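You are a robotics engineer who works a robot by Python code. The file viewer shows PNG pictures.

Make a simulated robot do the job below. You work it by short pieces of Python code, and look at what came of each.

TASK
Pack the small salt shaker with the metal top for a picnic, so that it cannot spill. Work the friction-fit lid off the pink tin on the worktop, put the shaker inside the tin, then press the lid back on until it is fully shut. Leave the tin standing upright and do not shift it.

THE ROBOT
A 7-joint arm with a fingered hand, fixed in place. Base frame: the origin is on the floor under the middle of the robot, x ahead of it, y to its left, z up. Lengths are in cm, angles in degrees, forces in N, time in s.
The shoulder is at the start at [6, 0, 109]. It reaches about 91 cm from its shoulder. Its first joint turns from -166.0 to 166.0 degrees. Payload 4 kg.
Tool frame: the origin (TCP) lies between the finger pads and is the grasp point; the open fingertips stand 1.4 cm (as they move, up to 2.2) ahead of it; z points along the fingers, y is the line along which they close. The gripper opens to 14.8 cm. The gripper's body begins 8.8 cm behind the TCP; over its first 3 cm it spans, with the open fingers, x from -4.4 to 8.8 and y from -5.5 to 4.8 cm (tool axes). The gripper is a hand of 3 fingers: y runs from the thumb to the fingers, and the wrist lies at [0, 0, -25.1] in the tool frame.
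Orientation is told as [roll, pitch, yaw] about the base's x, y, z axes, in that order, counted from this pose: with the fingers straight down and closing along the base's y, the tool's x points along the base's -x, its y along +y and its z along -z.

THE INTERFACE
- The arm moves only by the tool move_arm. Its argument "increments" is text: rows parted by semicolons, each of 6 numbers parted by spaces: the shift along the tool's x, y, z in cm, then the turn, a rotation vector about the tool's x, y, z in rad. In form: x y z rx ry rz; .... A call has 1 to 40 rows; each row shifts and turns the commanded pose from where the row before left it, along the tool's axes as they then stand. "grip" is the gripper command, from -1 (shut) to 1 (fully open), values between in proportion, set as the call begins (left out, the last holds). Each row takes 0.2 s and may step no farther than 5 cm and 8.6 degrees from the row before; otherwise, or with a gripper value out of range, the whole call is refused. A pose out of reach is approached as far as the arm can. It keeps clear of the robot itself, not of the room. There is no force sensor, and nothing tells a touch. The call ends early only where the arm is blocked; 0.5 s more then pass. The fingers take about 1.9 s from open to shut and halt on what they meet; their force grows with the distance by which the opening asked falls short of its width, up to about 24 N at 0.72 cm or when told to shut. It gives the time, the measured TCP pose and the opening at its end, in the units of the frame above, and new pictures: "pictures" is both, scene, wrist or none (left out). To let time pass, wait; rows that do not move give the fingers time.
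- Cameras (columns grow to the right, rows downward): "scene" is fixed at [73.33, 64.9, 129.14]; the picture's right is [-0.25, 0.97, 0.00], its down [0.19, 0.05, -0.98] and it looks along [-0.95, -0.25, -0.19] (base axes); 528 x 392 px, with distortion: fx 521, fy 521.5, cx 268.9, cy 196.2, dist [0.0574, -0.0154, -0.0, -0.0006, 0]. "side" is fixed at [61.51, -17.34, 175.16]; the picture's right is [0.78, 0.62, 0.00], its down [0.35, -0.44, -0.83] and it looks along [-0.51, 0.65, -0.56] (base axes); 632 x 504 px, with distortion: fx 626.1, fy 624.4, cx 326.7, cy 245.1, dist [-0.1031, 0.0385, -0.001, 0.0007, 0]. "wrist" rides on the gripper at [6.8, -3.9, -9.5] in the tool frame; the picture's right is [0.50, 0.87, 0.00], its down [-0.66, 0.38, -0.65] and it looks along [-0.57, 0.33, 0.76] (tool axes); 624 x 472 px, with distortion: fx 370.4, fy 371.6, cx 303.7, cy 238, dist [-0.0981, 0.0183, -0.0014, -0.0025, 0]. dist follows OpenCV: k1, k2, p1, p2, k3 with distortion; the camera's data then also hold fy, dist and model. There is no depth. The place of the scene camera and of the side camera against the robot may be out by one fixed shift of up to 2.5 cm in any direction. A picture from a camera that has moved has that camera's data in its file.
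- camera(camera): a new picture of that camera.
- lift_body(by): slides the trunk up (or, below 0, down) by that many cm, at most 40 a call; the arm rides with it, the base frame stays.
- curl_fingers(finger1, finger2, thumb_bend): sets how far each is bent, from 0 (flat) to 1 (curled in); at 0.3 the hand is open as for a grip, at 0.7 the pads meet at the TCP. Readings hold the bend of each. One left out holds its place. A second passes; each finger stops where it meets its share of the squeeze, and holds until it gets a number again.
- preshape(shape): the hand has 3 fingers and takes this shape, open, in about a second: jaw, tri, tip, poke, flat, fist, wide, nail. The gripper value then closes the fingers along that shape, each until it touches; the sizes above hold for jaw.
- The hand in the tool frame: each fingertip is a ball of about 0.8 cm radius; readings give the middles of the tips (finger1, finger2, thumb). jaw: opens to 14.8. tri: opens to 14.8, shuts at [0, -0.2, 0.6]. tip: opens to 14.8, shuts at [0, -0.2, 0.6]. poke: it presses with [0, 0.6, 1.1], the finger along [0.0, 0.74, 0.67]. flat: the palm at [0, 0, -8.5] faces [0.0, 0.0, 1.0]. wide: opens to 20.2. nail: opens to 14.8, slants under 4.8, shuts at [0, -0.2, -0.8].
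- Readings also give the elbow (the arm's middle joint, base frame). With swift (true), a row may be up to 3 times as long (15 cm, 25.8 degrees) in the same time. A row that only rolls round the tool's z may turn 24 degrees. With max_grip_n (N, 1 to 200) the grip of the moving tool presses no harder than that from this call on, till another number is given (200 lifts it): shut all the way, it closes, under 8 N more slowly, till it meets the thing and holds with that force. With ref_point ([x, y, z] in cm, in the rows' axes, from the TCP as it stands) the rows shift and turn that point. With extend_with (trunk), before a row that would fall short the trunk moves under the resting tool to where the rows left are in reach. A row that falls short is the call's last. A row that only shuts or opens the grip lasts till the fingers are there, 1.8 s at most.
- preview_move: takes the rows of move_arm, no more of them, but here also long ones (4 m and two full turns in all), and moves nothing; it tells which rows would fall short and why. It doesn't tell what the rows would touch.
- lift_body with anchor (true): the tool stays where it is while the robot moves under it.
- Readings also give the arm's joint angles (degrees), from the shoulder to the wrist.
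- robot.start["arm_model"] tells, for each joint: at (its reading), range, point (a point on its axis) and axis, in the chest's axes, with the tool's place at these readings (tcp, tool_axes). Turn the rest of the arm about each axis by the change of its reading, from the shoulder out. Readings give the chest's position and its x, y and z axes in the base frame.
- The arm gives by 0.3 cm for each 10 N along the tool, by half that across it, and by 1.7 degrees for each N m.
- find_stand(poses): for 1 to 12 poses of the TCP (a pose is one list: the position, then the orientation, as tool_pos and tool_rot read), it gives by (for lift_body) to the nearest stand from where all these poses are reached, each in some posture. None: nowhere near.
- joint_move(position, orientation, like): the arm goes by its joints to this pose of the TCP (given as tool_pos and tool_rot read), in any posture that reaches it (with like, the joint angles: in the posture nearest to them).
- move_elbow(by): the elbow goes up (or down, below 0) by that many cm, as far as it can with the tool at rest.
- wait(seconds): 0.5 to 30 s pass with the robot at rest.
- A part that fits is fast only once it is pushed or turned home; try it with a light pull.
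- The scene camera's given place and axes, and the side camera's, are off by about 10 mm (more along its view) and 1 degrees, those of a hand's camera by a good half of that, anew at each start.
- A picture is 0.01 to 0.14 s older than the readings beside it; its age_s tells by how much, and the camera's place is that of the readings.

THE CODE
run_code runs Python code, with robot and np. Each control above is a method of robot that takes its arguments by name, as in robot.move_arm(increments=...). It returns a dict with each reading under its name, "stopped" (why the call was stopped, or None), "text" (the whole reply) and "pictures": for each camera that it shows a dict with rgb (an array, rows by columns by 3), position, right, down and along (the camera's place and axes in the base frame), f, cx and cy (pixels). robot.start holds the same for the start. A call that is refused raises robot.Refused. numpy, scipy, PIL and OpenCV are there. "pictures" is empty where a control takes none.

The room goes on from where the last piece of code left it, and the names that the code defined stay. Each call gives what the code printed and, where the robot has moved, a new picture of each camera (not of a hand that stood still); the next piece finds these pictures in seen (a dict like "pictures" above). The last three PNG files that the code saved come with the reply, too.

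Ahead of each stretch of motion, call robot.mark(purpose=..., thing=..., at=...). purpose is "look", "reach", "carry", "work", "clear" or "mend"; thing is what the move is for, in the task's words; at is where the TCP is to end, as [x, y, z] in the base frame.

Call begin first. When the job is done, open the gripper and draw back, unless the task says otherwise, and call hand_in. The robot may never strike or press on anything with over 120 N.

Request:
begin()

```text
The code runs in /workdir/runs/start0.
time: 0.0
tool_pos: [2.26, 44.95, 126.16]
tool_rot: [-0.1, 0.0, 0.2]
gripper_width: 14.76
shape: jaw
bend: [0.3, 0.3, 0.3]
fingertips: [[7.14, 4.1, 0.64], [-7.07, 4.12, 0.65], [-0.02, -8.23, 0.54]]
joint angles: [-101.8, 20.0, -11.5, 55.3, 4.0, 105.1, 2.0]
elbow: [3.81, 14.73, 139.7]
trunk travel left (down, up): [-52.5, 6.5]
chest position: [0.12, 0.01, 108.94]
chest axes: [[1.0, 0.0, 0.0001], [0.0, 1.0, -0.0002], [-0.0001, 0.0002, 1.0]]
at 0 s; pictures: scene, wrist, side
```

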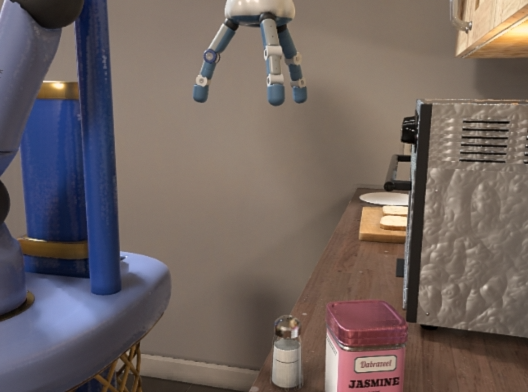

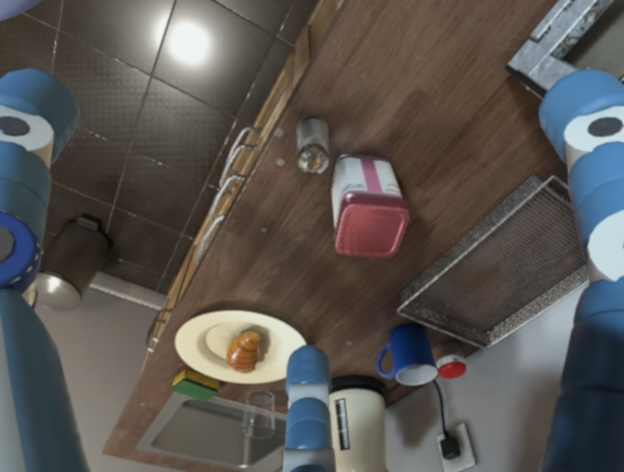

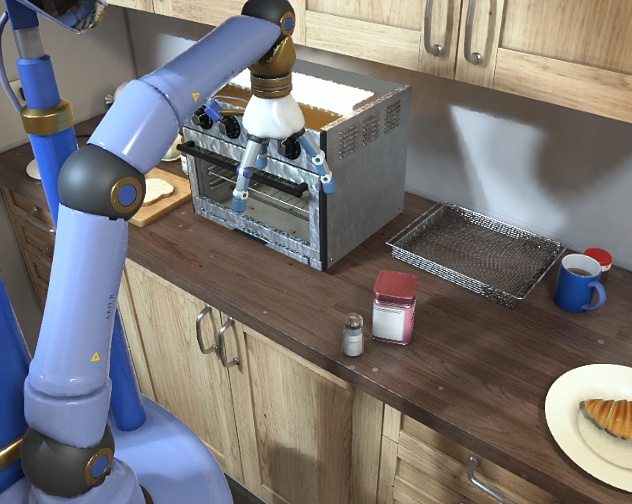

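```python
import cv2, numpy as np
from PIL import Image
S=robot.start
print(S.keys())
for k,v in S['pictures'].items():
    print(k,{a:(b if a!='rgb' else b.shape) for a,b in v.items()})
print(S['arm_model'])
def crop(p,x0,y0,x1,y1,s,name,grid=10):
    im=p['rgb'][y0:y1,x0:x1]
    im=cv2.resize(im,None,fx=s,fy=s,interpolation=cv2.INTER_CUBIC)
    im=np.ascontiguousarray(im)
    for x in range((x0//grid+1)*grid,x1,grid):
        X=int((x-x0+.5)*s); cv2.line(im,(X,0),(X,8),(255,255,0),1); cv2.putText(im,str(x),(X-10,20),0,0.35,(255,255,0),1)
    for y in range((y0//grid+1)*grid,y1,grid):
        Y=int((y-y0+.5)*s); cv2.line(im,(0,Y),(8,Y),(255,255,0),1); cv2.putText(im,str(y),(10,Y+4),0,0.35,(255,255,0),1)
    Image.fromarray(im).save(name)
P=S['pictures']
crop(P['scene'],255,285,425,392,6,'a.png')
crop(P['side'],325,255,435,370,8,'b.png')
crop(P['wrist'],275,100,425,270,6,'c.png')
```

```text
dict_keys(['stopped', 'text', 'time', 'tool_pos', 'tool_rot', 'gripper_width', 'shape', 'bend', 'fingertips', 'joint angles', 'elbow', 'trunk travel left (down, up)', 'chest position', 'chest axes', 'pictures', 'arm_model'])
scene {'position': array([ 73.33,  64.9 , 129.14]), 'right': array([-0.2527,  0.9676,  0.    ]), 'down': array([ 0.1877,  0.049 , -0.981 ]), 'along': array([-0.9492, -0.2479, -0.194 ]), 'f': 521.0, 'cx': 268.9, 'cy': 196.2, 'fy': 521.5, 'dist': array([ 0.0574, -0.0154, -0.    , -0.0006,  0.    ]), 'model': 'radial', 'age_s': 0.074, 'rgb': (392, 528, 3)}
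wrist {'position': array([ -4.26,  40.94, 135.73]), 'right': array([-0.4999,  0.866 , -0.001 ]), 'down': array([0.655 , 0.3788, 0.6537]), 'along': array([ 0.5666,  0.3262, -0.7567]), 'f': 370.4, 'cx': 303.7, 'cy': 238.0, 'fy': 371.6, 'dist': array([-0.0981,  0.0183, -0.0014, -0.0025,  0.    ]), 'model': 'radial', 'age_s': 0.04, 'rgb': (472, 624, 3)}
side {'position': array([ 61.51, -17.34, 175.16]), 'right': array([0.7846, 0.6199, 0.    ]), 'down': array([ 0.347 , -0.4392, -0.8286]), 'along': array([-0.5137,  0.6502, -0.5598]), 'f': 626.1, 'cx': 326.7, 'cy': 245.1, 'fy': 624.4, 'dist': array([-0.1031,  0.0385, -0.001 ,  0.0007,  0.    ]), 'model': 'radial', 'age_s': 0.065, 'rgb': (504, 632, 3)}
{'at': [-101.83, 19.98, -11.46, 55.27, 4.0, 105.07, 2.02], 'range': [[-164.0, 164.0], [-84.0, 118.0], [-147.0, 147.0], [2.0, 147.0], [-164.0, 164.0], [-115.0, 115.0], [-172.0, 172.0]], 'point': [[6.01, -0.02, -16.17], [6.01, -0.02, 0.02], [5.3, 3.36, 9.51], [3.67, 14.67, 30.43], [3.09, 23.7, 36.64], [2.31, 44.92, 42.37], [2.31, 44.92, 35.37]], 'axis': [[-0.0001, 0.0002, -1.0], [-0.9788, -0.205, 0.0], [-0.07, 0.3343, 0.9398], [-0.9975, -0.0181, -0.0678], [-0.0352, 0.9649, 0.2603], [-0.9993, -0.0363, -0.0005], [0.0005, 0.0003, -1.0]], 'slides': [False, False, False, False, False, False, False], 'tcp': [2.32, 44.93, 17.3], 'tool_axes': [[-1.0, -0.0011, -0.0005], [-0.0011, 1.0, 0.0003], [0.0005, 0.0003, -1.0]]}
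at 0 s; pictures: a.png, b.png, c.png
```

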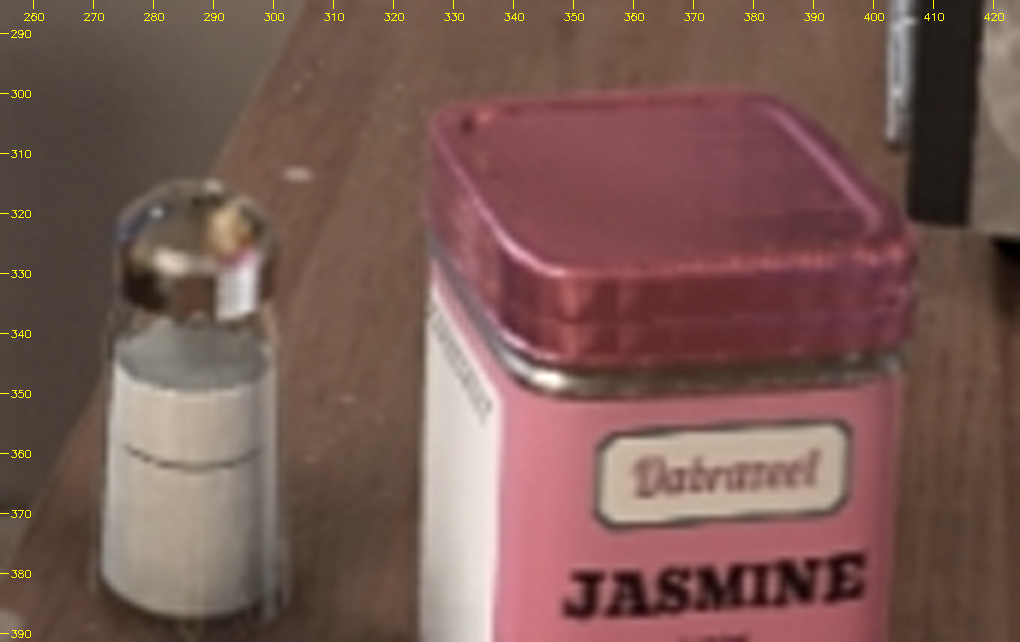

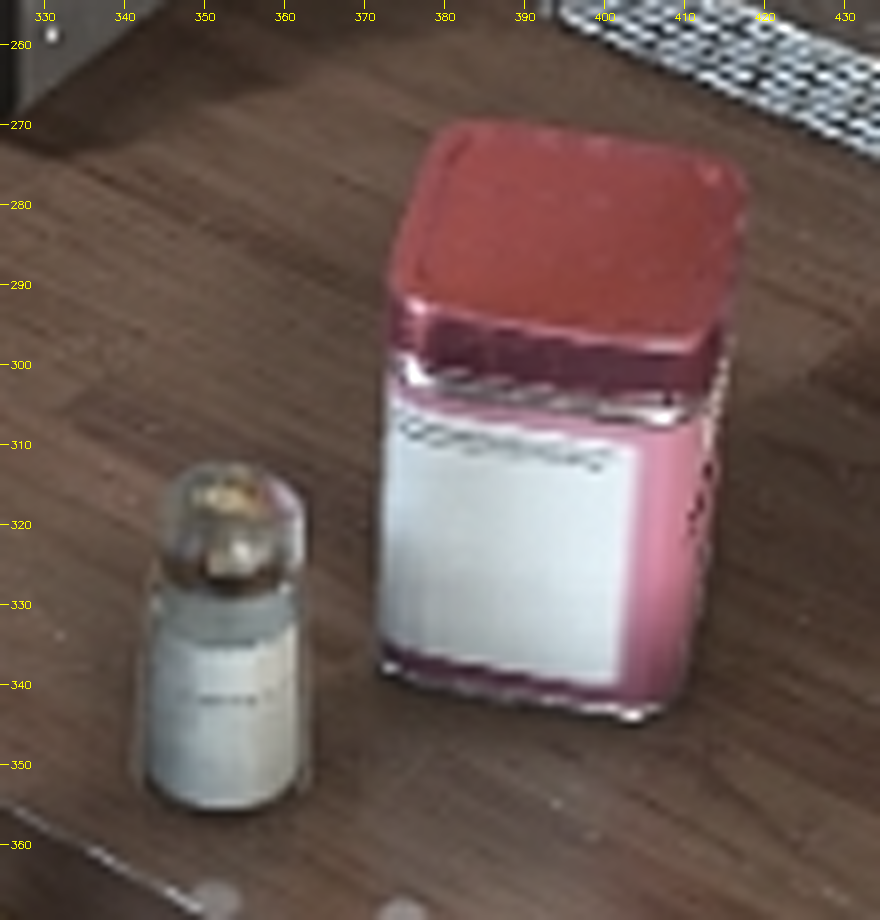

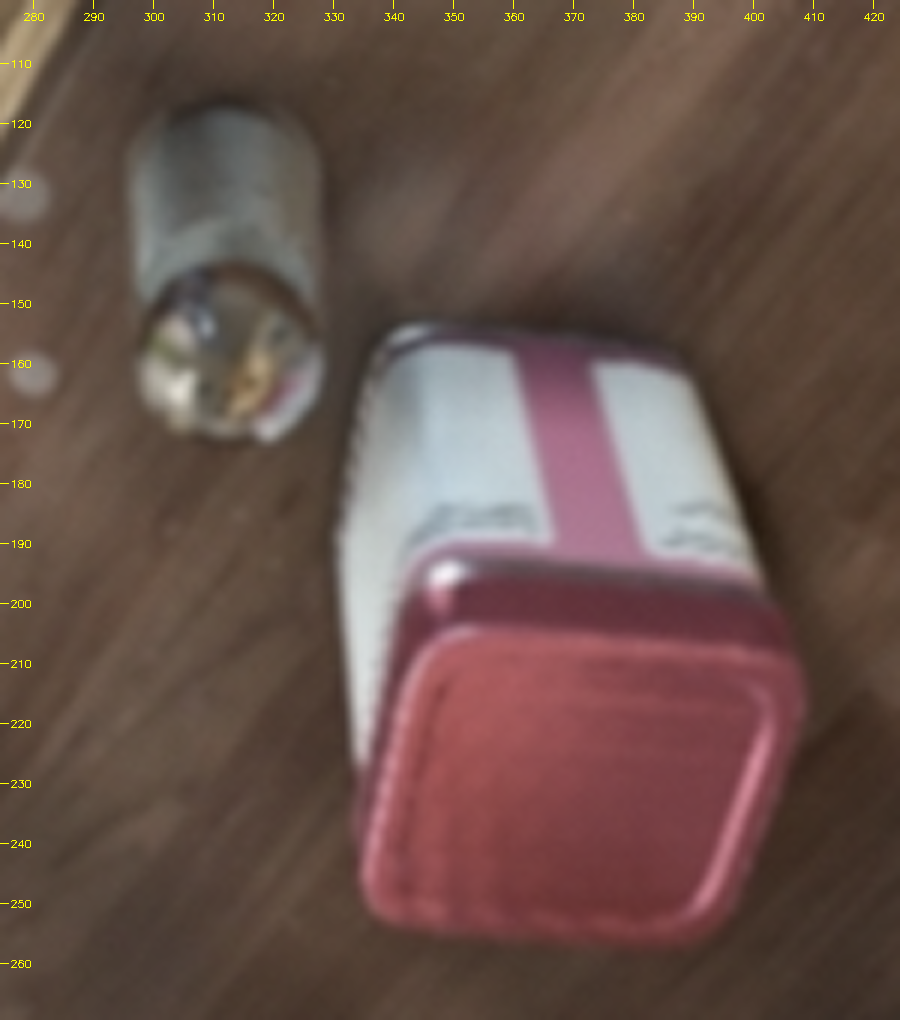

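```python
from scipy.optimize import least_squares
from scipy.spatial.transform import Rotation as Rot
def KD(p): return np.array([[p['f'],0,p['cx']],[0,p['fy'],p['cy']],[0,0,1.]]),np.array(p['dist'],float)
def RC(p): return np.array([p['right'],p['down'],p['along']],float)
def ray(p,u,v):
    K,D=KD(p); q=cv2.undistortPointsIter(np.array([[[u,v]]],float),K,D,None,None,(3,50,1e-9))[0,0]
    d=RC(p).T@np.array([q[0],q[1],1]); return np.array(p['position'],float),d/np.linalg.norm(d)
def proj(p,X):
    X=np.atleast_2d(np.array(X,float)); K,D=KD(p)
    c=(X-np.array(p['position']))@RC(p).T
    return cv2.projectPoints(c,np.zeros(3),np.zeros(3),K,D)[0][:,0]
def tri(obs):
    A=np.zeros((3,3));b=np.zeros(3);R=[]
    for p,u,v in obs:
        o,d=ray(p,u,v);M=np.eye(3)-np.outer(d,d);A+=M;b+=M@o;R.append((o,M))
    X=np.linalg.solve(A,b);return X.round(2),[round(float(np.linalg.norm(M@(X-o))),2) for o,M in R]
def onz(p,u,v,z):
    o,d=ray(p,u,v);return (o+d*(z-o[2])/d[2]).round(2)
sc,sd,wr=P['scene'],P['side'],P['wrist']
print('lid centre',tri([(sc,366,313.5),(sd,395.5,283.5),(wr,371,230)]))
for pr in [((sc,366,313.5),(sd,395.5,283.5)),((sc,366,313.5),(wr,371,230)),((sd,395.5,283.5),(wr,371,230))]: print(tri(pr))
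print('shaker top',tri([(sc,287,317),(sd,353.5,317),(wr,313,162)]))
print('shaker bottom',tri([(sc,286.5,380),(sd,352.3,349),(wr,311.5,129)]))
# fingertips
def Rtool(rot): return Rot.from_euler('xyz',rot,degrees=True).as_matrix()@np.diag([-1,1,-1.])
R0=Rtool(S['tool_rot']);T0=np.array(S['tool_pos'])
for t in S['fingertips']:
    X=T0+R0@np.array(t);print(X,proj(sc,X),proj(sd,X),proj(wr,X))
crop(sc,180,0,320,120,7,'a.png');crop(sd,220,120,350,230,8,'b.png')
Image.fromarray(cv2.resize(sd['rgb'],None,fx=2,fy=2,interpolation=cv2.INTER_CUBIC)).save('c.png')
```

```text
lid centre (array([ 14.95,  61.38, 104.22]), [0.36, 1.04, 0.84])
(array([ 15.14,  61.72, 104.52]), [0.64, 0.64])
(array([ 14.93,  61.1 , 103.66]), [0.32, 0.32])
(array([ 14.85,  61.04, 104.79]), [0.89, 0.89])
shaker top (array([ 12.33,  51.76, 101.51]), [0.52, 0.92, 0.56])
shaker bottom (array([12.36, 51.85, 93.21]), [0.8, 1.14, 0.58])
[ -4.89426425  49.02392852 125.51284513] [[298.02801547 117.40866631]] [[261.52222399 179.54273819]] [[557.3946336   97.23232336]]
[  9.31557943  49.09351307 125.50281024] [[275.93013945 122.56593497]] [[328.17617492 205.89014561]] [[309.39679666 345.72178973]]
[  2.30873119  36.71919002 125.63436487] [[204.05995386 117.72087953]] [[240.06584182 223.39050065]] [[58.98806092 99.96262994]]
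at 0 s; pictures: a.png, b.png, c.png
```

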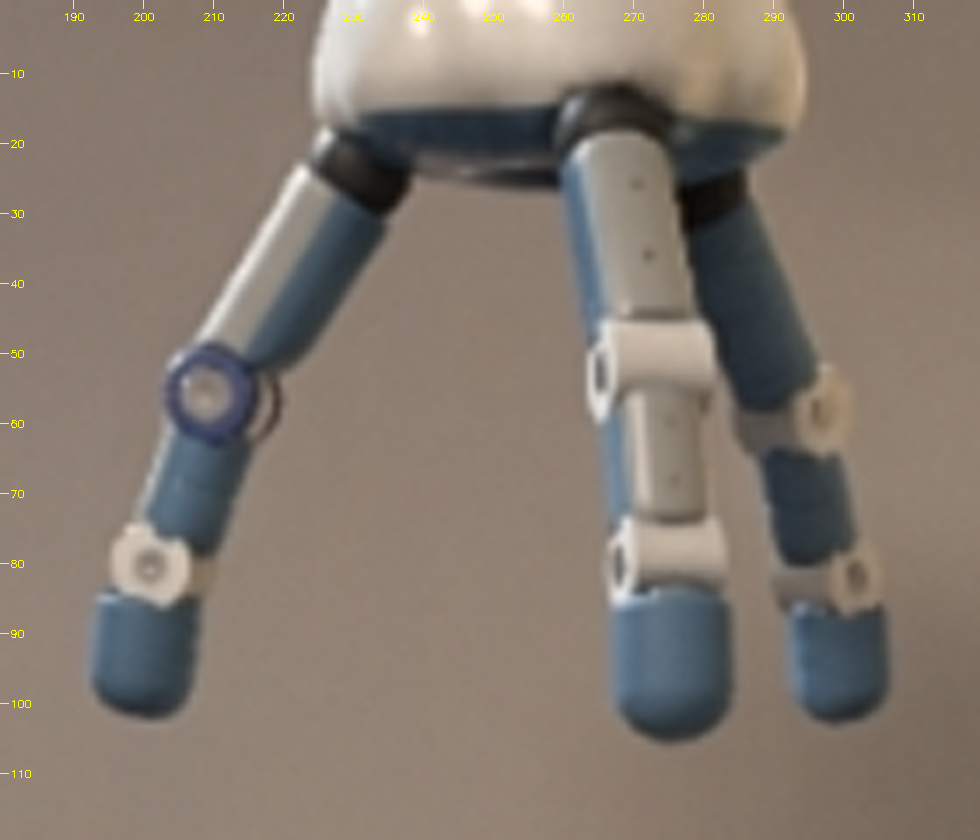

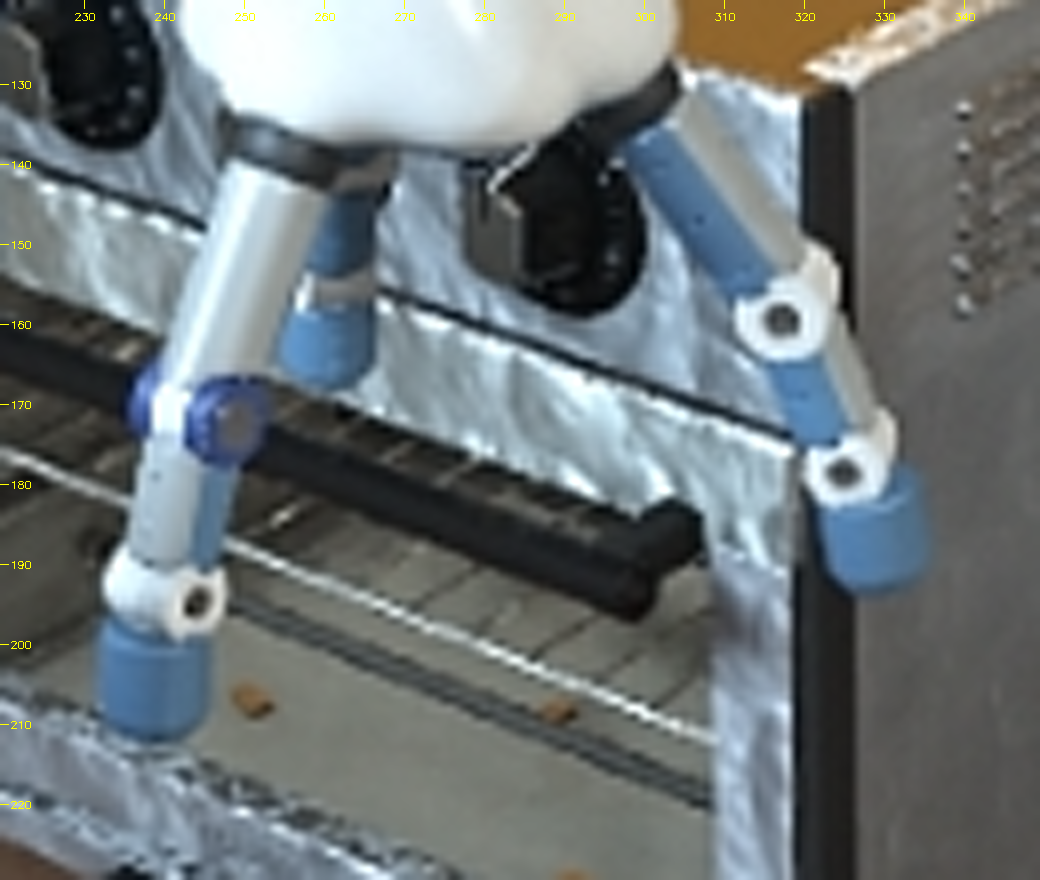

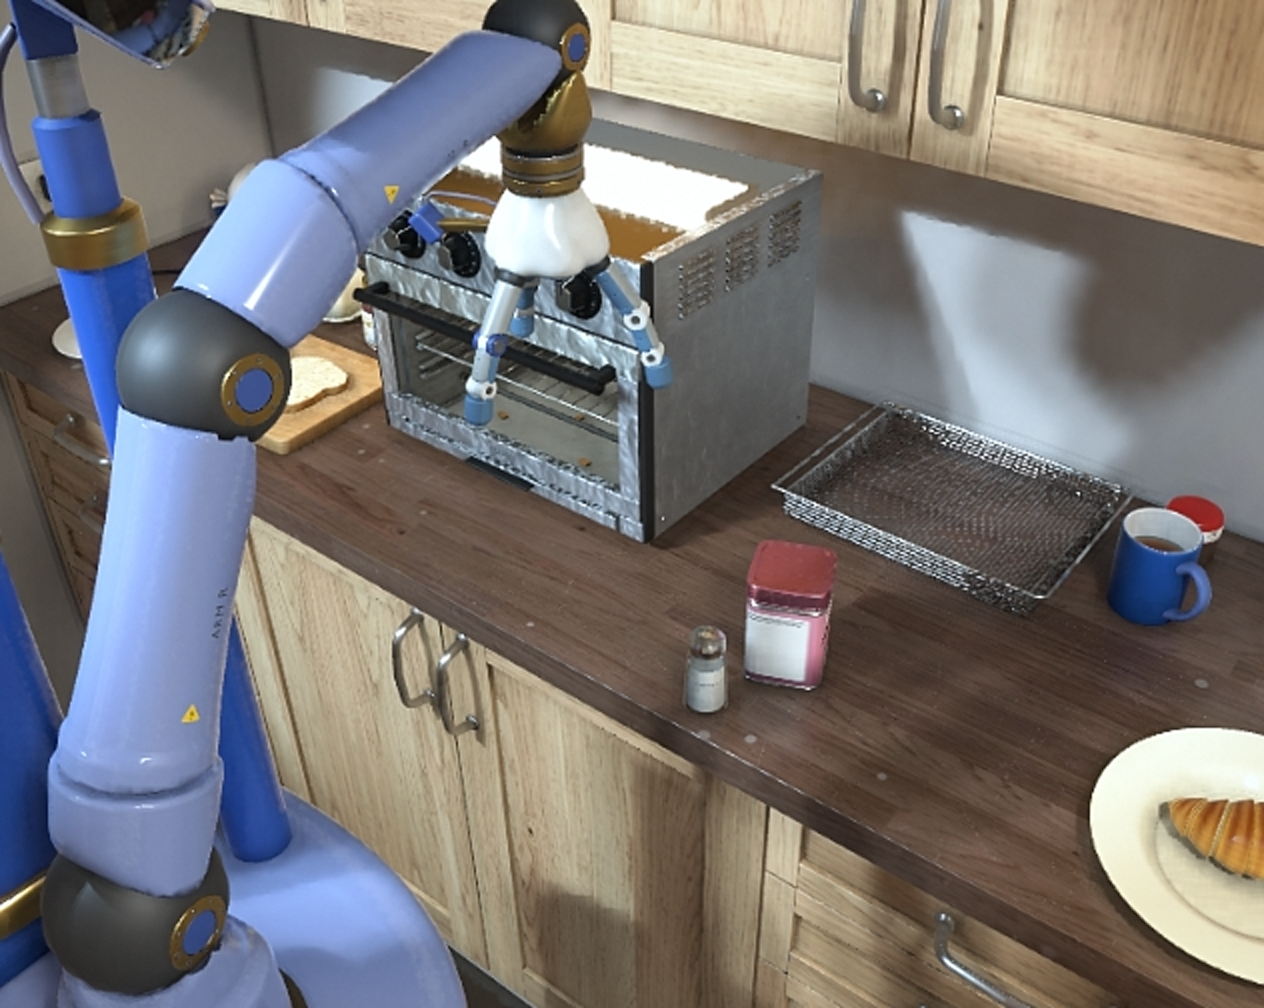

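```python
crop(wr,150,0,624,472,2.5,'a.png',grid=20)
crop(sd,230,180,632,440,3,'b.png',grid=20)
crop(sc,240,80,528,392,3.5,'c.png',grid=20)
```

```text
at 0 s; pictures: a.png, b.png, c.png
```

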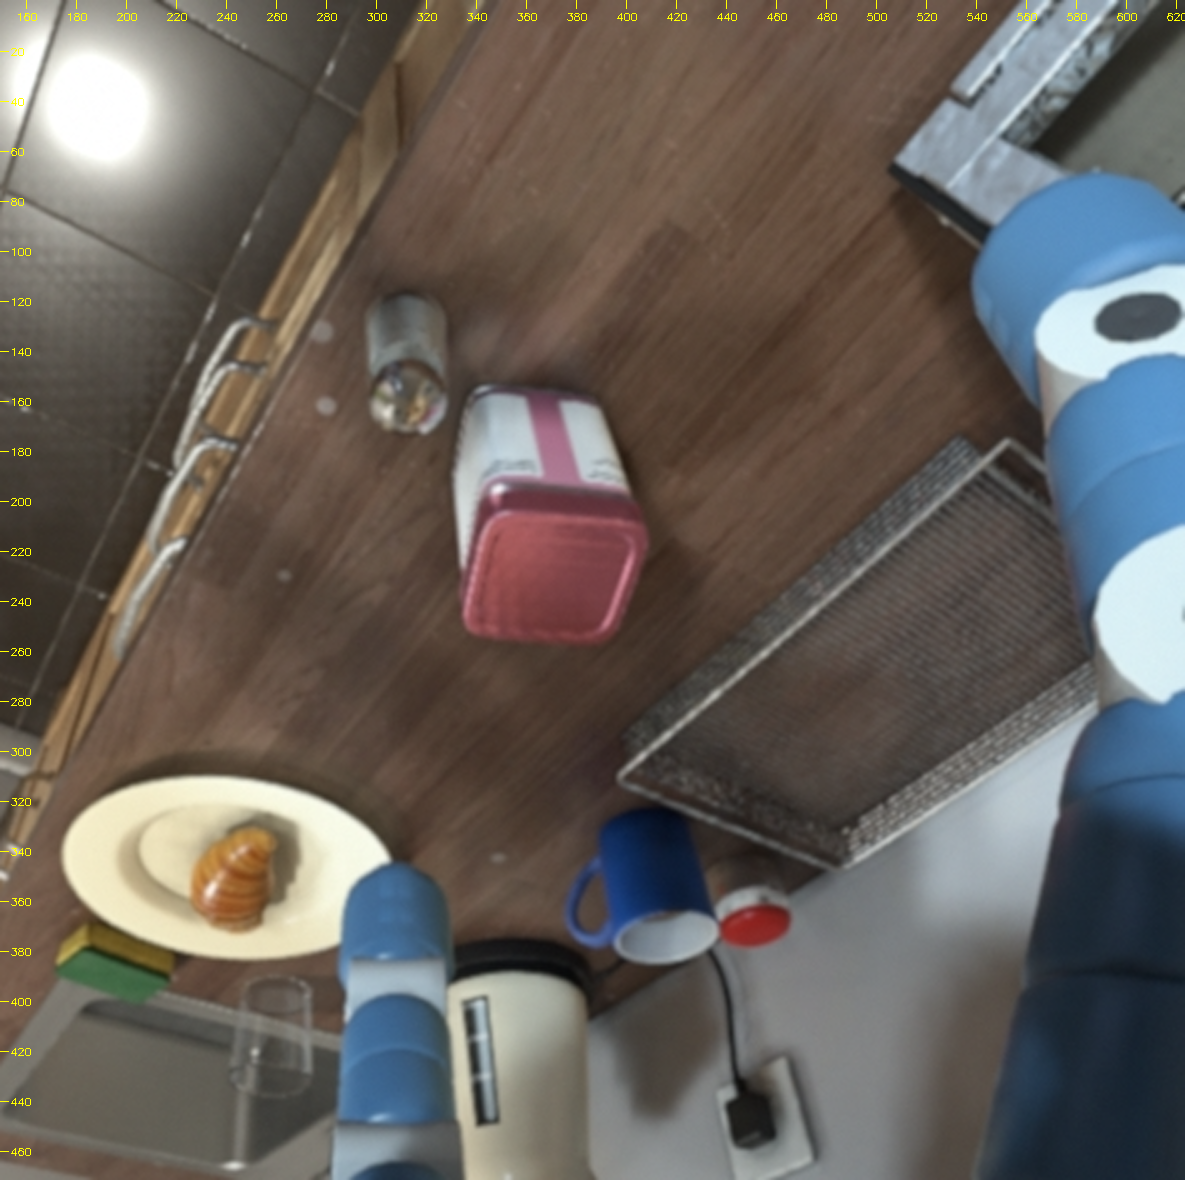

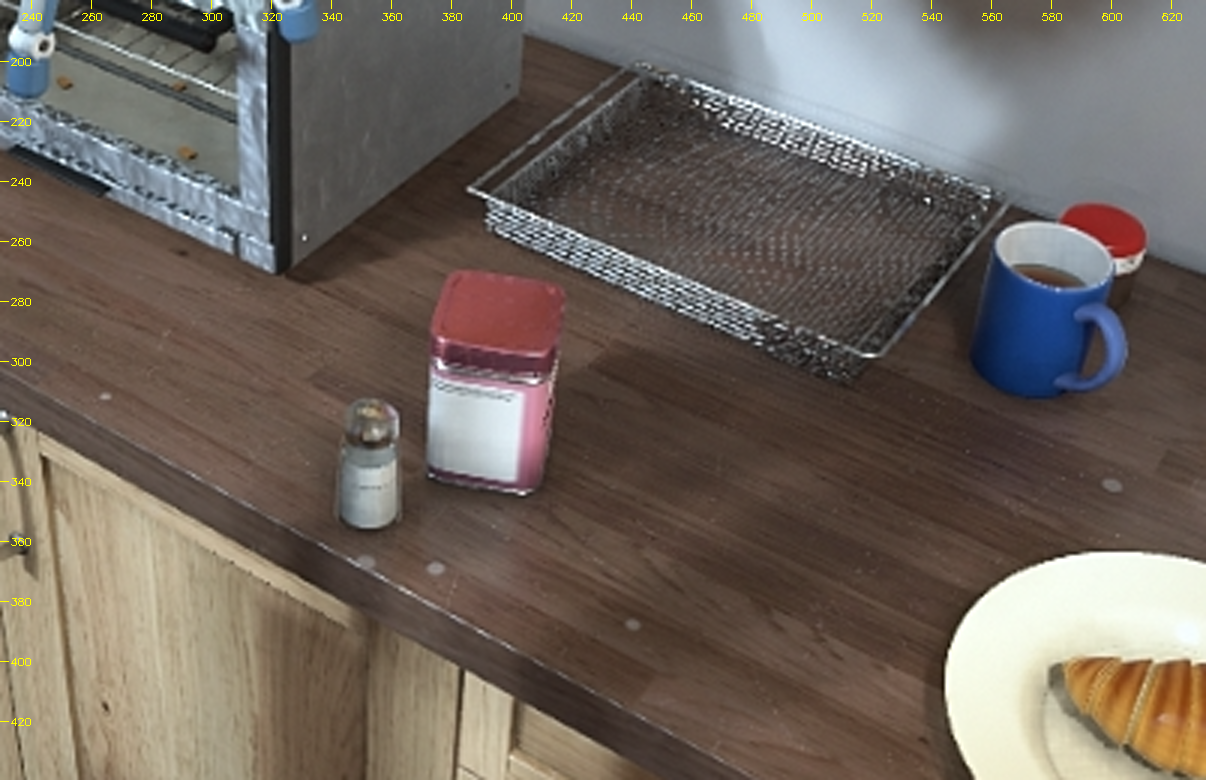

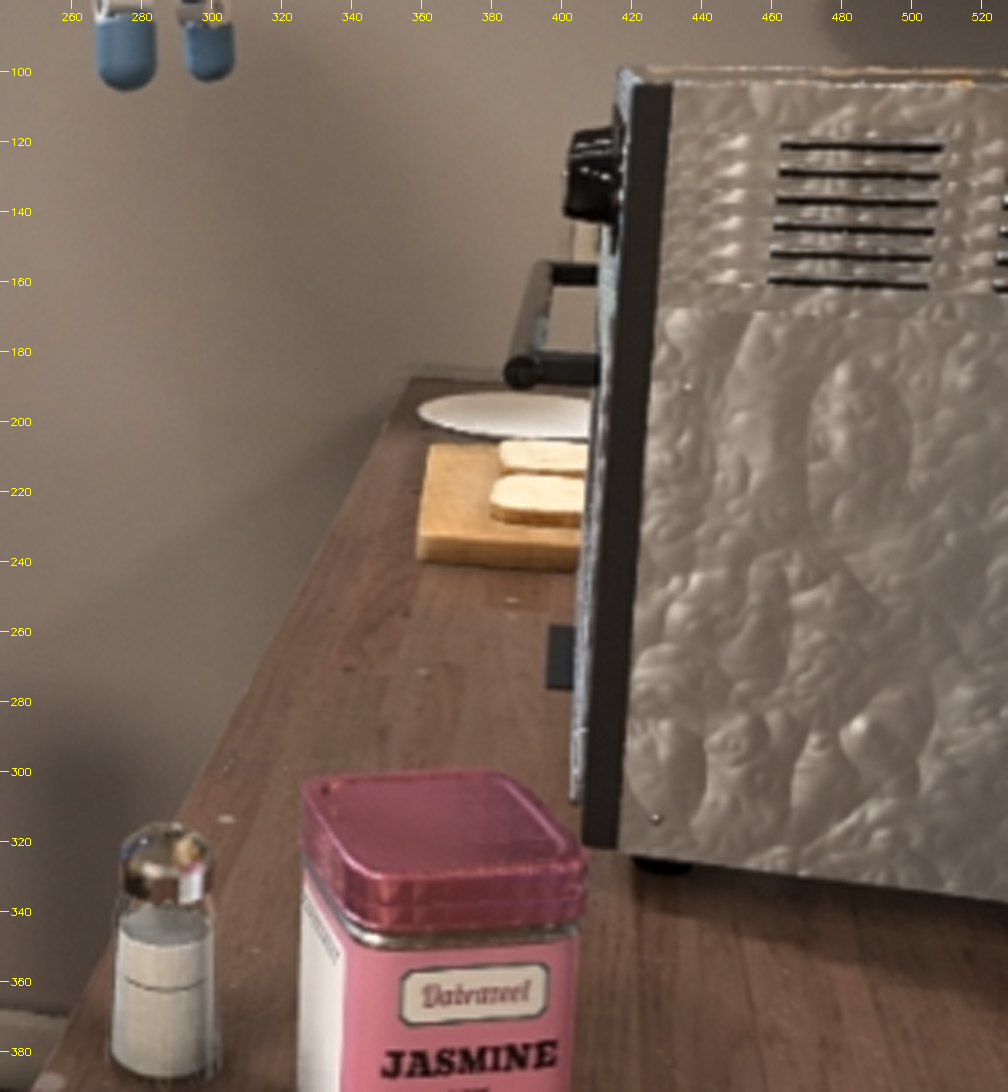

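```python
import copy
def adj(p,dp,dr):
    # dp, dr in camera axes
    q=dict(p);R=RC(p);Rn=Rot.from_rotvec(dr).as_matrix()@R
    q['position']=np.array(p['position'])+R.T@dp;q['right'],q['down'],q['along']=Rn;return q
PICS={'sc0':('scene',sc),'sd0':('side',sd),'w0':('wrist',wr)}
OBS={
 'spotA':{'sd0':(351.3,367),'w0':(278.2,131.8),'sc0':(254.3,389)},
 'spotB':{'sd0':(374.7,369),'w0':(279.8,161.6)},
 'spotC':{'sd0':(440.3,387.8),'w0':(263,229.8)},
 'spotD':{'sd0':(600.2,341.3),'w0':(348.6,342.4)},
 'spotE':{'sd0':(264.5,311.7),'sc0':(304,313.5)},
 'trayA':{'sd0':(386,242.7),'w0':(552.5,175.5)},
 'trayB':{'sd0':(521.5,298.5),'w0':(397.5,310.5)},
 'trayC':{'sd0':(565.5,247),'w0':(485.5,347)},
 'mug':{'sd0':(580.5,264.8),'w0':(415.5,374)},
 'jar':{'sd0':(597.3,255),'w0':(451,370.3)},
 'oven':{'sd0':(322,270.5),'w0':(505.5,67),'sc0':(405.7,321.5)},
 'screw':{'sd0':(330.8,258.8),'sc0':(427,313.3)},
 'lid':{'sc0':(366,313.5),'sd0':(395.5,283.5),'w0':(371,230)},
 'shtop':{'sc0':(287,317),'sd0':(353.5,317),'w0':(313,162)},
 'shbot':{'sc0':(286.5,380),'sd0':(352.3,349),'w0':(311.5,129)},
 'handle':{'sc0':(388,186),'sd0':(298.5,193.5)},
}
SIG={'shtop':2,'shbot':2,'lid':1.5}
TABLE=['spotA','spotB','spotC','spotD','spotE','shbot']
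tips0=np.array(S['fingertips'])
TIPOBS=[(T0,R0,tips0,{'sc0':[(299.4,95.6),(275.6,97),(200,94.2)],'sd0':[(260.3,162),(329,187.3),(238.7,205.5)],'w0':[(578,110),(307.5,365.5),(38,108)]})]
def cams(x):
    out={}
    for n,(k,p) in PICS.items():
        i={'scene':3,'side':9,'wrist':15}[k]
        q=adj(p,x[i:i+3],x[i+3:i+6])
        if k!='wrist': q['position']=q['position']+x[:3]
        out[n]=q
    return out
def BA(verbose=True):
    names=list(OBS)
    X0=[tri([(PICS[n][1],*uv) for n,uv in OBS[m].items()])[0] for m in names]
    x0=np.r_[np.zeros(21),0,0,92,np.ravel(X0)]
    def res(x):
        C=cams(x);r=[x[:3]/1.4]
        for i,s in((3,1),(9,1),(15,.55)):
            r+= [x[i:i+3]/(s*np.array([.6,.6,.9])),x[i+3:i+6]/(s*np.radians(.7))]
        r.append(x[21:23]/.3)
        X=x[24:].reshape(-1,3)
        for m,Xi in zip(names,X):
            for n,uv in OBS[m].items(): r.append((proj(C[n],Xi)[0]-uv)/SIG.get(m,.7))
            if m in TABLE: r.append([(Xi[2]-x[23])/(.3 if m=='shbot' else .05)])
        for T,R,tp,ob in TIPOBS:
            rad=tp*np.array([1,1,0]);rad/=np.linalg.norm(rad,axis=1)[:,None]
            W=T+(tp+rad*x[21]+np.array([0,0,x[22]]))@R.T
            for n,uvs in ob.items():
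                for w,uv in zip(W,uvs):
                    if uv is not None: r.append((proj(C[n],w)[0]-uv)/(1 if n[0]=='s' else 5))
        return np.concatenate(r)
    s=least_squares(res,x0,loss='soft_l1',f_scale=2)
    x=s.x;cov=np.linalg.inv(s.jac.T@s.jac);sg=np.sqrt(np.diag(cov))
    if verbose:
        print('cost',s.cost,len(s.fun));print('shift',x[:3].round(2))
        for k,i in(('scene',3),('side',9),('wrist',15)):print(k,x[i:i+3].round(2),np.degrees(x[i+3:i+6]).round(2))
        print('tipoff',x[21:23].round(2),'table',x[23].round(2),sg[23].round(2))
        C=cams(x)
        for j,m in enumerate(names):print(m,x[24+3*j:27+3*j].round(2),sg[24+3*j:27+3*j].round(2),{n:(proj(C[n],x[24+3*j:27+3*j])[0]-uv).round(1).tolist() for n,uv in OBS[m].items()})
    return x
xc=BA()
```

```text
cost 10.427577556854267 121
shift [-0.43 -0.48 -1.89]
scene [0.21 0.18 1.58] [ 0.34 -0.31  0.61]
side [ 0.25  0.24 -0.81] [ 0.39 -0.22 -0.33]
wrist [ 0.05 -0.33  0.36] [0.04 0.06 0.25]
tipoff [ 0.14 -0.38] table 90.8 0.55
spotA [15.24 48.34 90.78] [0.21 0.17 0.55] {'sd0': [0.0, 0.2], 'w0': [0.2, 0.2], 'sc0': [-0.1, -0.3]}
spotB [18.91 50.5  90.8 ] [0.24 0.2  0.55] {'sd0': [0.0, 0.2], 'w0': [0.1, -0.0]}
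spotC [30.74 53.77 90.8 ] [0.35 0.25 0.55] {'sd0': [0.3, 0.1], 'w0': [0.1, -0.3]}
spotD [49.62 83.08 90.79] [0.57 0.56 0.55] {'sd0': [-0.1, -0.2], 'w0': [-0.1, 0.2]}
spotE [-7.89 50.17 90.79] [0.31 0.22 0.55] {'sd0': [0.0, -0.2], 'sc0': [-0.1, 0.1]}
trayA [ 0.26 82.06 93.97] [0.24 0.57 0.61] {'sd0': [0.0, -0.0], 'w0': [-0.0, -0.0]}
trayB [33.02 81.94 93.98] [0.41 0.52 0.56] {'sd0': [-0.1, 0.2], 'w0': [0.1, 0.1]}
trayC [ 33.38 106.12  93.83] [0.47 0.84 0.62] {'sd0': [0.3, -0.9], 'w0': [-0.4, -0.6]}
mug [ 40.51  91.27 100.35] [0.49 0.63 0.52] {'sd0': [-0.0, 0.1], 'w0': [0.0, 0.0]}
jar [ 41.07 103.05  96.28] [0.52 0.79 0.58] {'sd0': [-0.2, 0.5], 'w0': [0.2, 0.4]}
oven [-5.77 66.28 92.54] [0.23 0.32 0.56] {'sd0': [-0.1, 0.4], 'w0': [-0.2, -0.1], 'sc0': [0.5, -0.4]}
screw [-5.56 69.17 94.26] [0.36 0.36 0.56] {'sd0': [0.0, -0.1], 'sc0': [-0.0, 0.1]}
lid [ 15.48  61.34 102.27] [0.25 0.25 0.46] {'sc0': [-0.2, 0.2], 'sd0': [-0.4, 0.0], 'w0': [0.2, 0.3]}
shtop [12.73 51.79 99.37] [0.25 0.22 0.5 ] {'sc0': [0.4, 0.6], 'sd0': [-1.1, -0.7], 'w0': [-0.5, 0.4]}
shbot [12.68 51.83 90.95] [0.27 0.25 0.57] {'sc0': [0.1, 0.6], 'sd0': [-1.0, 1.0], 'w0': [0.5, 0.3]}
handle [ -8.37  62.43 112.67] [0.29 0.26 0.39] {'sc0': [-0.1, 0.2], 'sd0': [0.0, -0.3]}
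at 0 s; pictures: none, as the robot has not moved
```

```python
C=cams(xc)
def rsq(cx,cy,z,a,r,yaw,n=8,b=None):
    b=a if b is None else b
    pts=[]
    for k,(sx,sy) in enumerate([(1,1),(-1,1),(-1,-1),(1,-1)]):
        for t in np.linspace(0,np.pi/2,n):
            pts.append([sx*(a-r)+r*np.cos(t+k*np.pi/2),sy*(b-r)+r*np.sin(t+k*np.pi/2)])
    pts=np.array(pts+[pts[0]]);c,s=np.cos(np.radians(yaw)),np.sin(np.radians(yaw))
    q=pts@np.array([[c,s],[-s,c]])+[cx,cy]
    return np.c_[q,np.full(len(q),z)]
def circ(cx,cy,z,r): t=np.linspace(0,2*np.pi,40);return np.c_[cx+r*np.cos(t),cy+r*np.sin(t),np.full(40,z)]
def over(p,box,s,name,curves,grid=10):
    x0,y0,x1,y1=box;crop(p,x0,y0,x1,y1,s,name,grid)
    im=np.array(Image.open(name))
    cols=[(0,255,0),(0,255,255),(255,255,0),(255,0,255),(255,128,0),(255,255,255)]
    for i,c in enumerate(curves):
        uv=(proj(p,c)-[x0,y0]+.5)*s-.5
        cv2.polylines(im,[np.round(uv*16).astype(np.int32)],False,cols[i%6],1,cv2.LINE_AA,4)
    Image.fromarray(im).save(name)
def px(box,s,pts): return [((X+.5)/s-.5+box[0],(Y+.5)/s-.5+box[1]) for X,Y in pts]
top={'sc0':px((255,285),6,[(432,115),(470,100),(560,96),(700,90),(775,97),(830,145),(900,215),(915,240),(860,256),(700,268),(560,273),(515,255),(470,190)]),
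 'sd0':px((325,255),8,[(440,128),(480,118),(600,136),(720,158),(747,190),(735,260),(712,335),(670,347),(550,329),(420,305),(392,280),(412,205)]),
 'w0':px((275,100),6,[(470,628),(600,637),(760,650),(803,690),(775,800),(735,915),(680,948),(540,935),(400,922),(362,880),(388,770),(420,660)])}
def sdf(q,cx,cy,a,r,yaw,b=None):
    b=a if b is None else b
    c,s=np.cos(np.radians(yaw)),np.sin(np.radians(yaw));d=(np.atleast_2d(q)[:,:2]-[cx,cy])@np.array([[c,-s],[s,c]])
    e=np.abs(d)-[a-r,b-r];return np.linalg.norm(np.maximum(e,0),axis=1)+np.minimum(e.max(1),0)-r
def onzf(p,u,v,z):
    o,d=ray(p,u,v);return o+d*(z-o[2])/d[2]
def f(x,keys): return np.concatenate([sdf(np.array([onzf(C[n],*uv,x[2]) for uv in top[n]]),x[0],x[1],x[3],x[4],x[5],x[6]) for n in keys])
s=least_squares(f,[15.5,61.3,102.3,3.7,1.2,20,3.7],args=(list(top),));print(s.x.round(2),s.fun.round(2))
L=s.x
cur=[rsq(L[0],L[1],L[2],L[3],L[4],L[5],b=L[6]),rsq(L[0],L[1],L[2]-1.6,L[3],L[4],L[5],b=L[6]),rsq(L[0],L[1],90.8,L[3]-.1,L[4],L[5],b=L[6]-.1),circ(12.7,51.8,90.8,2),circ(12.7,51.8,97.7,1.65),circ(12.7,51.8,99.4,.9)]
over(C['sc0'],(255,285,425,392),6,'a.png',cur);over(C['sd0'],(325,255,435,370),8,'b.png',cur);over(C['w0'],(275,100,425,270),6,'c.png',cur)
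```

```text
[ 15.68  61.37 102.37   3.76   1.2   23.53   3.74] [ 0.08  0.07  0.03 -0.02 -0.17 -0.23 -0.16 -0.12 -0.08  0.03  0.12  0.13
  0.13  0.1   0.09  0.04 -0.07 -0.06  0.02 -0.01 -0.05 -0.06 -0.13 -0.02
  0.03 -0.08 -0.03  0.05  0.01  0.18  0.26  0.12 -0.03 -0.03  0.   -0.02
 -0.11]
at 0 s; pictures: a.png, b.png, c.png
```

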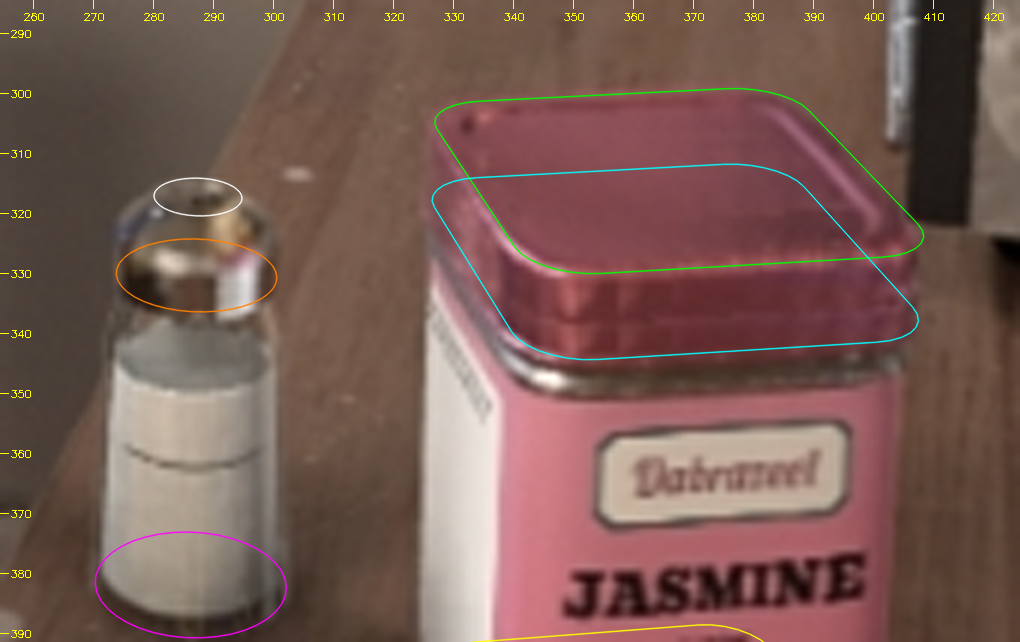

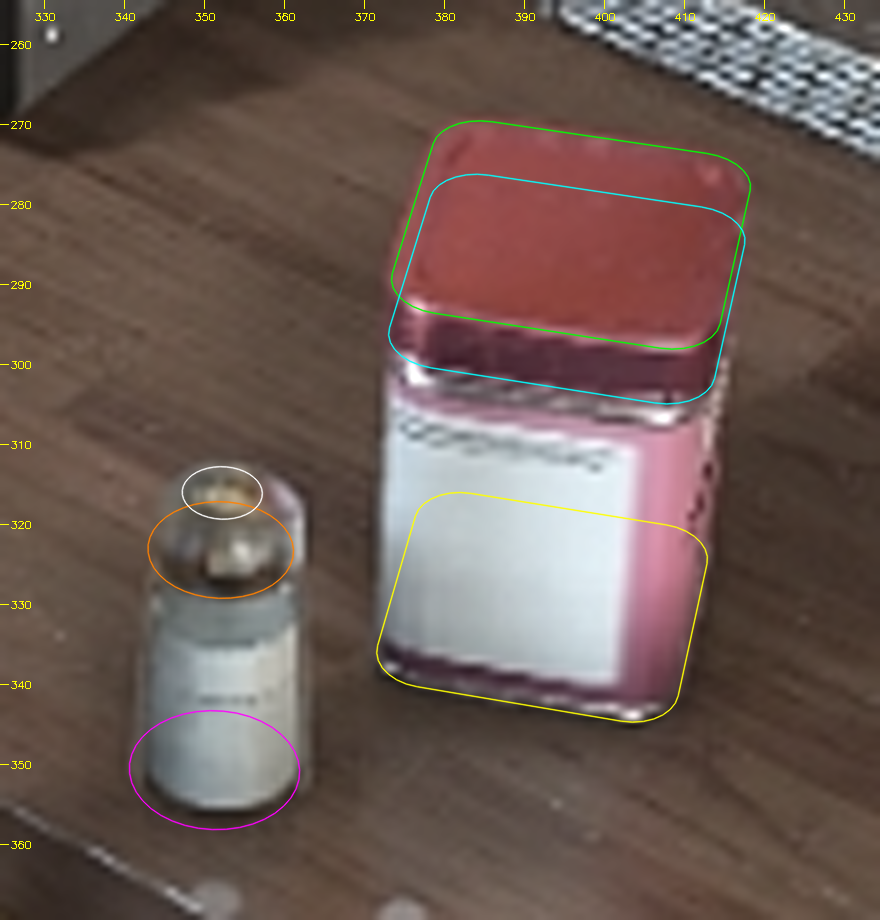

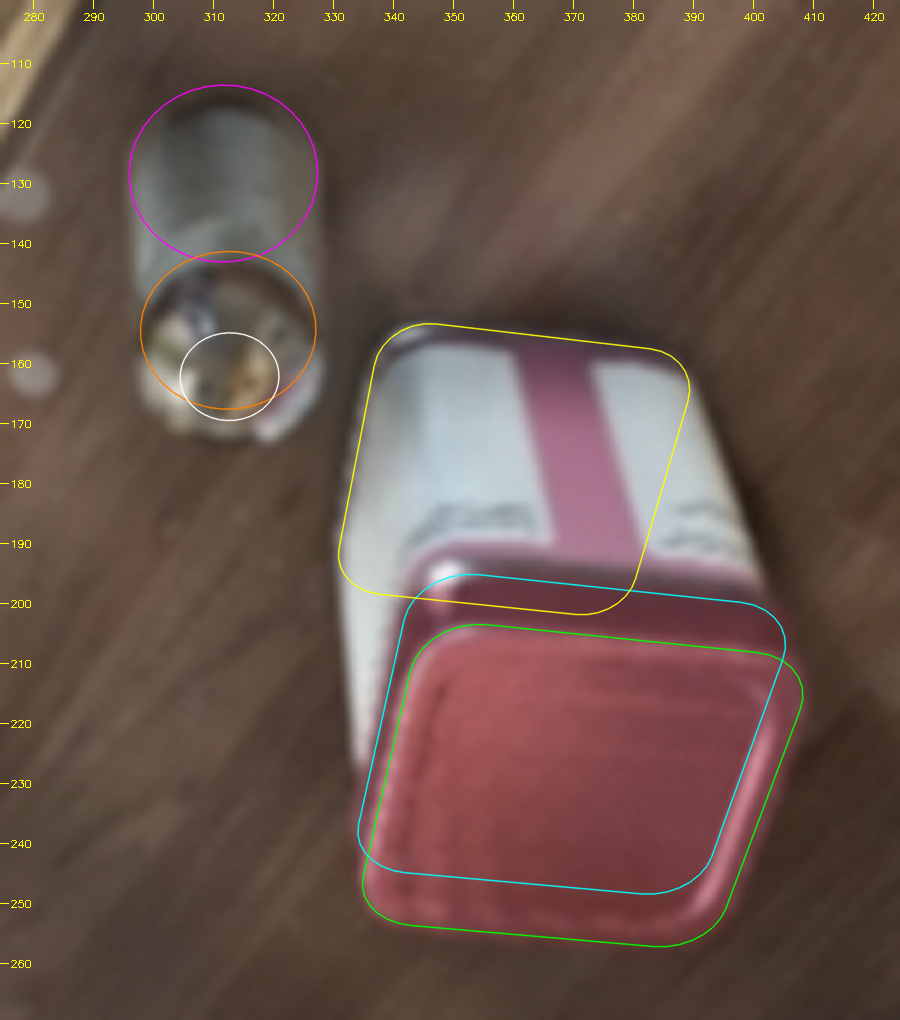

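```python
def f(x):
    r=[]
    for n,uvs in {'sd0':[(456,80),(631,122),(306,45)],'sc0':[(457,55),(500,17)]}.items():
        for uv in uvs:
            o,d=ray(C[n],*uv);nn=np.cross(d,[1,0,0]);nn/=np.linalg.norm(nn);r.append(nn@(np.array([0,x[0],x[1]])-o))
    return r
s=least_squares(f,[75,140]);print('cupboard edge y,z',s.x,s.fun)

STATE=S
def pose(r=None):
    r=r or STATE;return np.array(r['tool_pos'],float),Rtool(r['tool_rot'])
CMD=[T0.copy(),R0.copy()]
def rows_for(poses,start=None):
    T,R=start or CMD;out=[]
    for Tn,Rn in poses:
        out.append(np.r_[R.T@(Tn-T),Rot.from_matrix(R.T@Rn).as_rotvec()]);T,R=Tn,Rn
    return '; '.join(' '.join('%.4f'%v for v in r) for r in out)
from scipy.interpolate import CubicSpline
def path(way,Rend=None,step=3.,rstep=7.,n=None,ease=True,start=None,rfrac=1.):
    T,R=start or CMD;Rend=R if Rend is None else Rend
    pts=np.array([T]+[np.array(w,float) for w in way])
    # rounded polyline (quadratic corners)
    dense=[pts[0]]
    for i in range(1,len(pts)-1):
        a,b,c=pts[i-1],pts[i],pts[i+1]
        l=min(np.linalg.norm(b-a),np.linalg.norm(c-b))*.5
        p0=b+(a-b)/np.linalg.norm(a-b)*l;p2=b+(c-b)/np.linalg.norm(c-b)*l
        dense+=[(1-t)**2*p0+2*t*(1-t)*b+t*t*p2 for t in np.linspace(0,1,15)]
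    dense=np.array(dense+[pts[-1]]);sl=np.r_[0,np.cumsum(np.linalg.norm(np.diff(dense,axis=0),axis=1)+1e-9)]
    rv=Rot.from_matrix(R.T@Rend).as_rotvec();k=1.35 if ease else 1
    if n is None: n=int(max(1,np.ceil(k*sl[-1]/step),np.ceil(k*np.degrees(np.linalg.norm(rv))/rstep/rfrac)))
    u=np.arange(1,n+1)/n
    if ease: u=.3*u+.7*(3*u*u-2*u**3)
    return [(np.array([np.interp(t*sl[-1],sl,dense[:,j]) for j in range(3)]),R@Rot.from_rotvec(rv*min(1,t/rfrac)).as_matrix()) for t in u]
def show(r):
    print({k:r.get(k) for k in('stopped','time','tool_pos','tool_rot','gripper_width','bend','fingertips','joint angles','elbow')})
def go(poses,**kw):
    global STATE
    r=robot.move_arm(increments=rows_for(poses),**kw);STATE=r
    if r['stopped']: print(r['text']);CMD[:]=list(pose(r))
    else: CMD[:]=[poses[-1][0].copy(),poses[-1][1].copy()]
    show(r);return r
def gv(width): return width/14.8*2-1
yaw=23.5;Rl=Rtool([0,0,yaw])
lidc=np.array([15.65,61.37,102.3])
G=lidc+Rl[:,1]*0.75
hover=np.array([G[0],G[1],108.5])
pp=path([hover+[0,0,6],hover],Rl,step=3.5)
print(len(pp));print(robot.preview_move(increments=rows_for(pp+path([hover-[0,0,7]],start=list(pp[-1]))))['text'])
```

```text
cupboard edge y,z [ 76.82754359 136.9306551 ] [-0.05956653  0.19763971 -0.1102568  -0.44610649  0.43170578]
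12
would fall short: row 7, 8, 9 (row 7: joint 6 at its end (1 is at the shoulder); short by 1.2 cm and 1.0 degrees; another posture of the arm reaches the last pose; with extend_with the robot looks for a place from which the rows are in reach)
fingertips at the last pose, as now bent (base frame): [[7.3, 63.0, 101.1], [20.3, 68.7, 101.1], [18.7, 54.6, 101.0]]
at 0 s; pictures: scene, wrist, side
```

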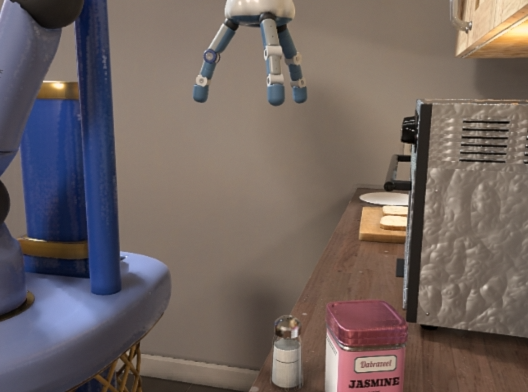

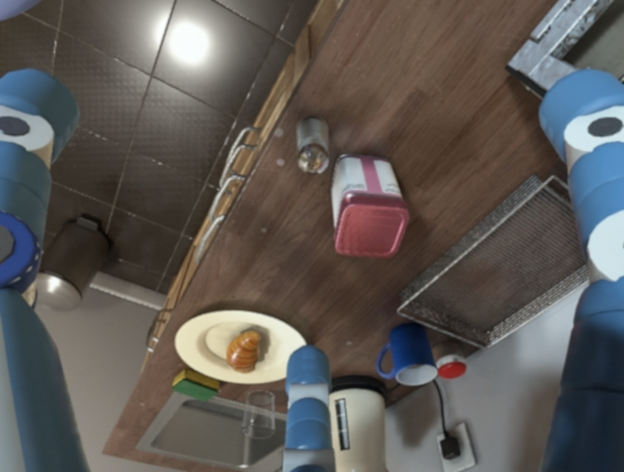

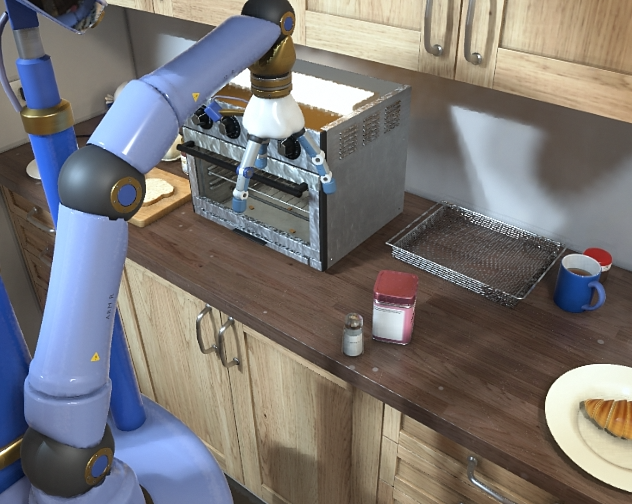

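```python
hover=np.array([G[0],G[1],107.5])
pp=path([hover+[-1.5,-2,3.5],hover],Rl,step=3.5)
print(len(pp),[p[0].round(1) for p in pp]);print(robot.preview_move(increments=rows_for(pp+path([hover-[0,0,6]],start=list(pp[-1]))))['text'])
for z in (110,111,112,113,114):
    print(z,robot.preview_move(increments=rows_for(pp+[(np.array([15.65,61.37,z]),Rl)]))['text'][:120])
print(robot.find_stand(poses=[[15.65,61.37,113,0,0,23.5],[15.65,61.37,101,0,0,23.5],[28,60,92,0,0,23.5],[12.7,51.8,99,0,0,23.5]])['text'])
```

```text
12 [array([  2.8,  45.6, 125.5]), array([  3.6,  46.8, 124.3]), array([  4.8,  48.2, 122.9]), array([  6.1,  49.9, 121.1]), array([  7.6,  51.8, 119.2]), array([  9.1,  53.8, 117.2]), array([ 10.6,  55.8, 115.3]), array([ 12.1,  57.7, 113.4]), array([ 13.4,  59.4, 111.6]), array([ 14.3,  60.7, 109.9]), array([ 15. ,  61.5, 108.4]), array([ 15.4,  62.1, 107.5])]
would fall short: row 11 (row 11: the arm is stretched; short by 0.9 cm and 1.0 degrees; another posture of the arm reaches the last pose; with extend_with the robot looks for a place from which the rows are in reach)
fingertips at the last pose, as now bent (base frame): [[7.3, 63.1, 101.1], [20.3, 68.7, 101.1], [18.7, 54.6, 101.0]]
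110 would fall short: row 11, 13 (row 11: the arm is stretched; short by 0.9 cm and 1.0 degrees; the last pose is in reach w
111 would fall short: row 11, 13 (row 11: the arm is stretched; short by 0.9 cm and 1.0 degrees; the last pose is in reach w
112 would fall short: row 11, 13 (row 11: the arm is stretched; short by 0.9 cm and 1.0 degrees; the last pose is in reach w
113 would fall short: row 11, 12, 13 (row 11: the arm is stretched; short by 0.9 cm and 1.0 degrees; no clear posture reache
114 would fall short: row 11, 12, 13 (row 11: the arm is stretched; short by 0.9 cm and 1.0 degrees; no clear posture reache
by: None
at 0 s; pictures: scene, wrist, side
```

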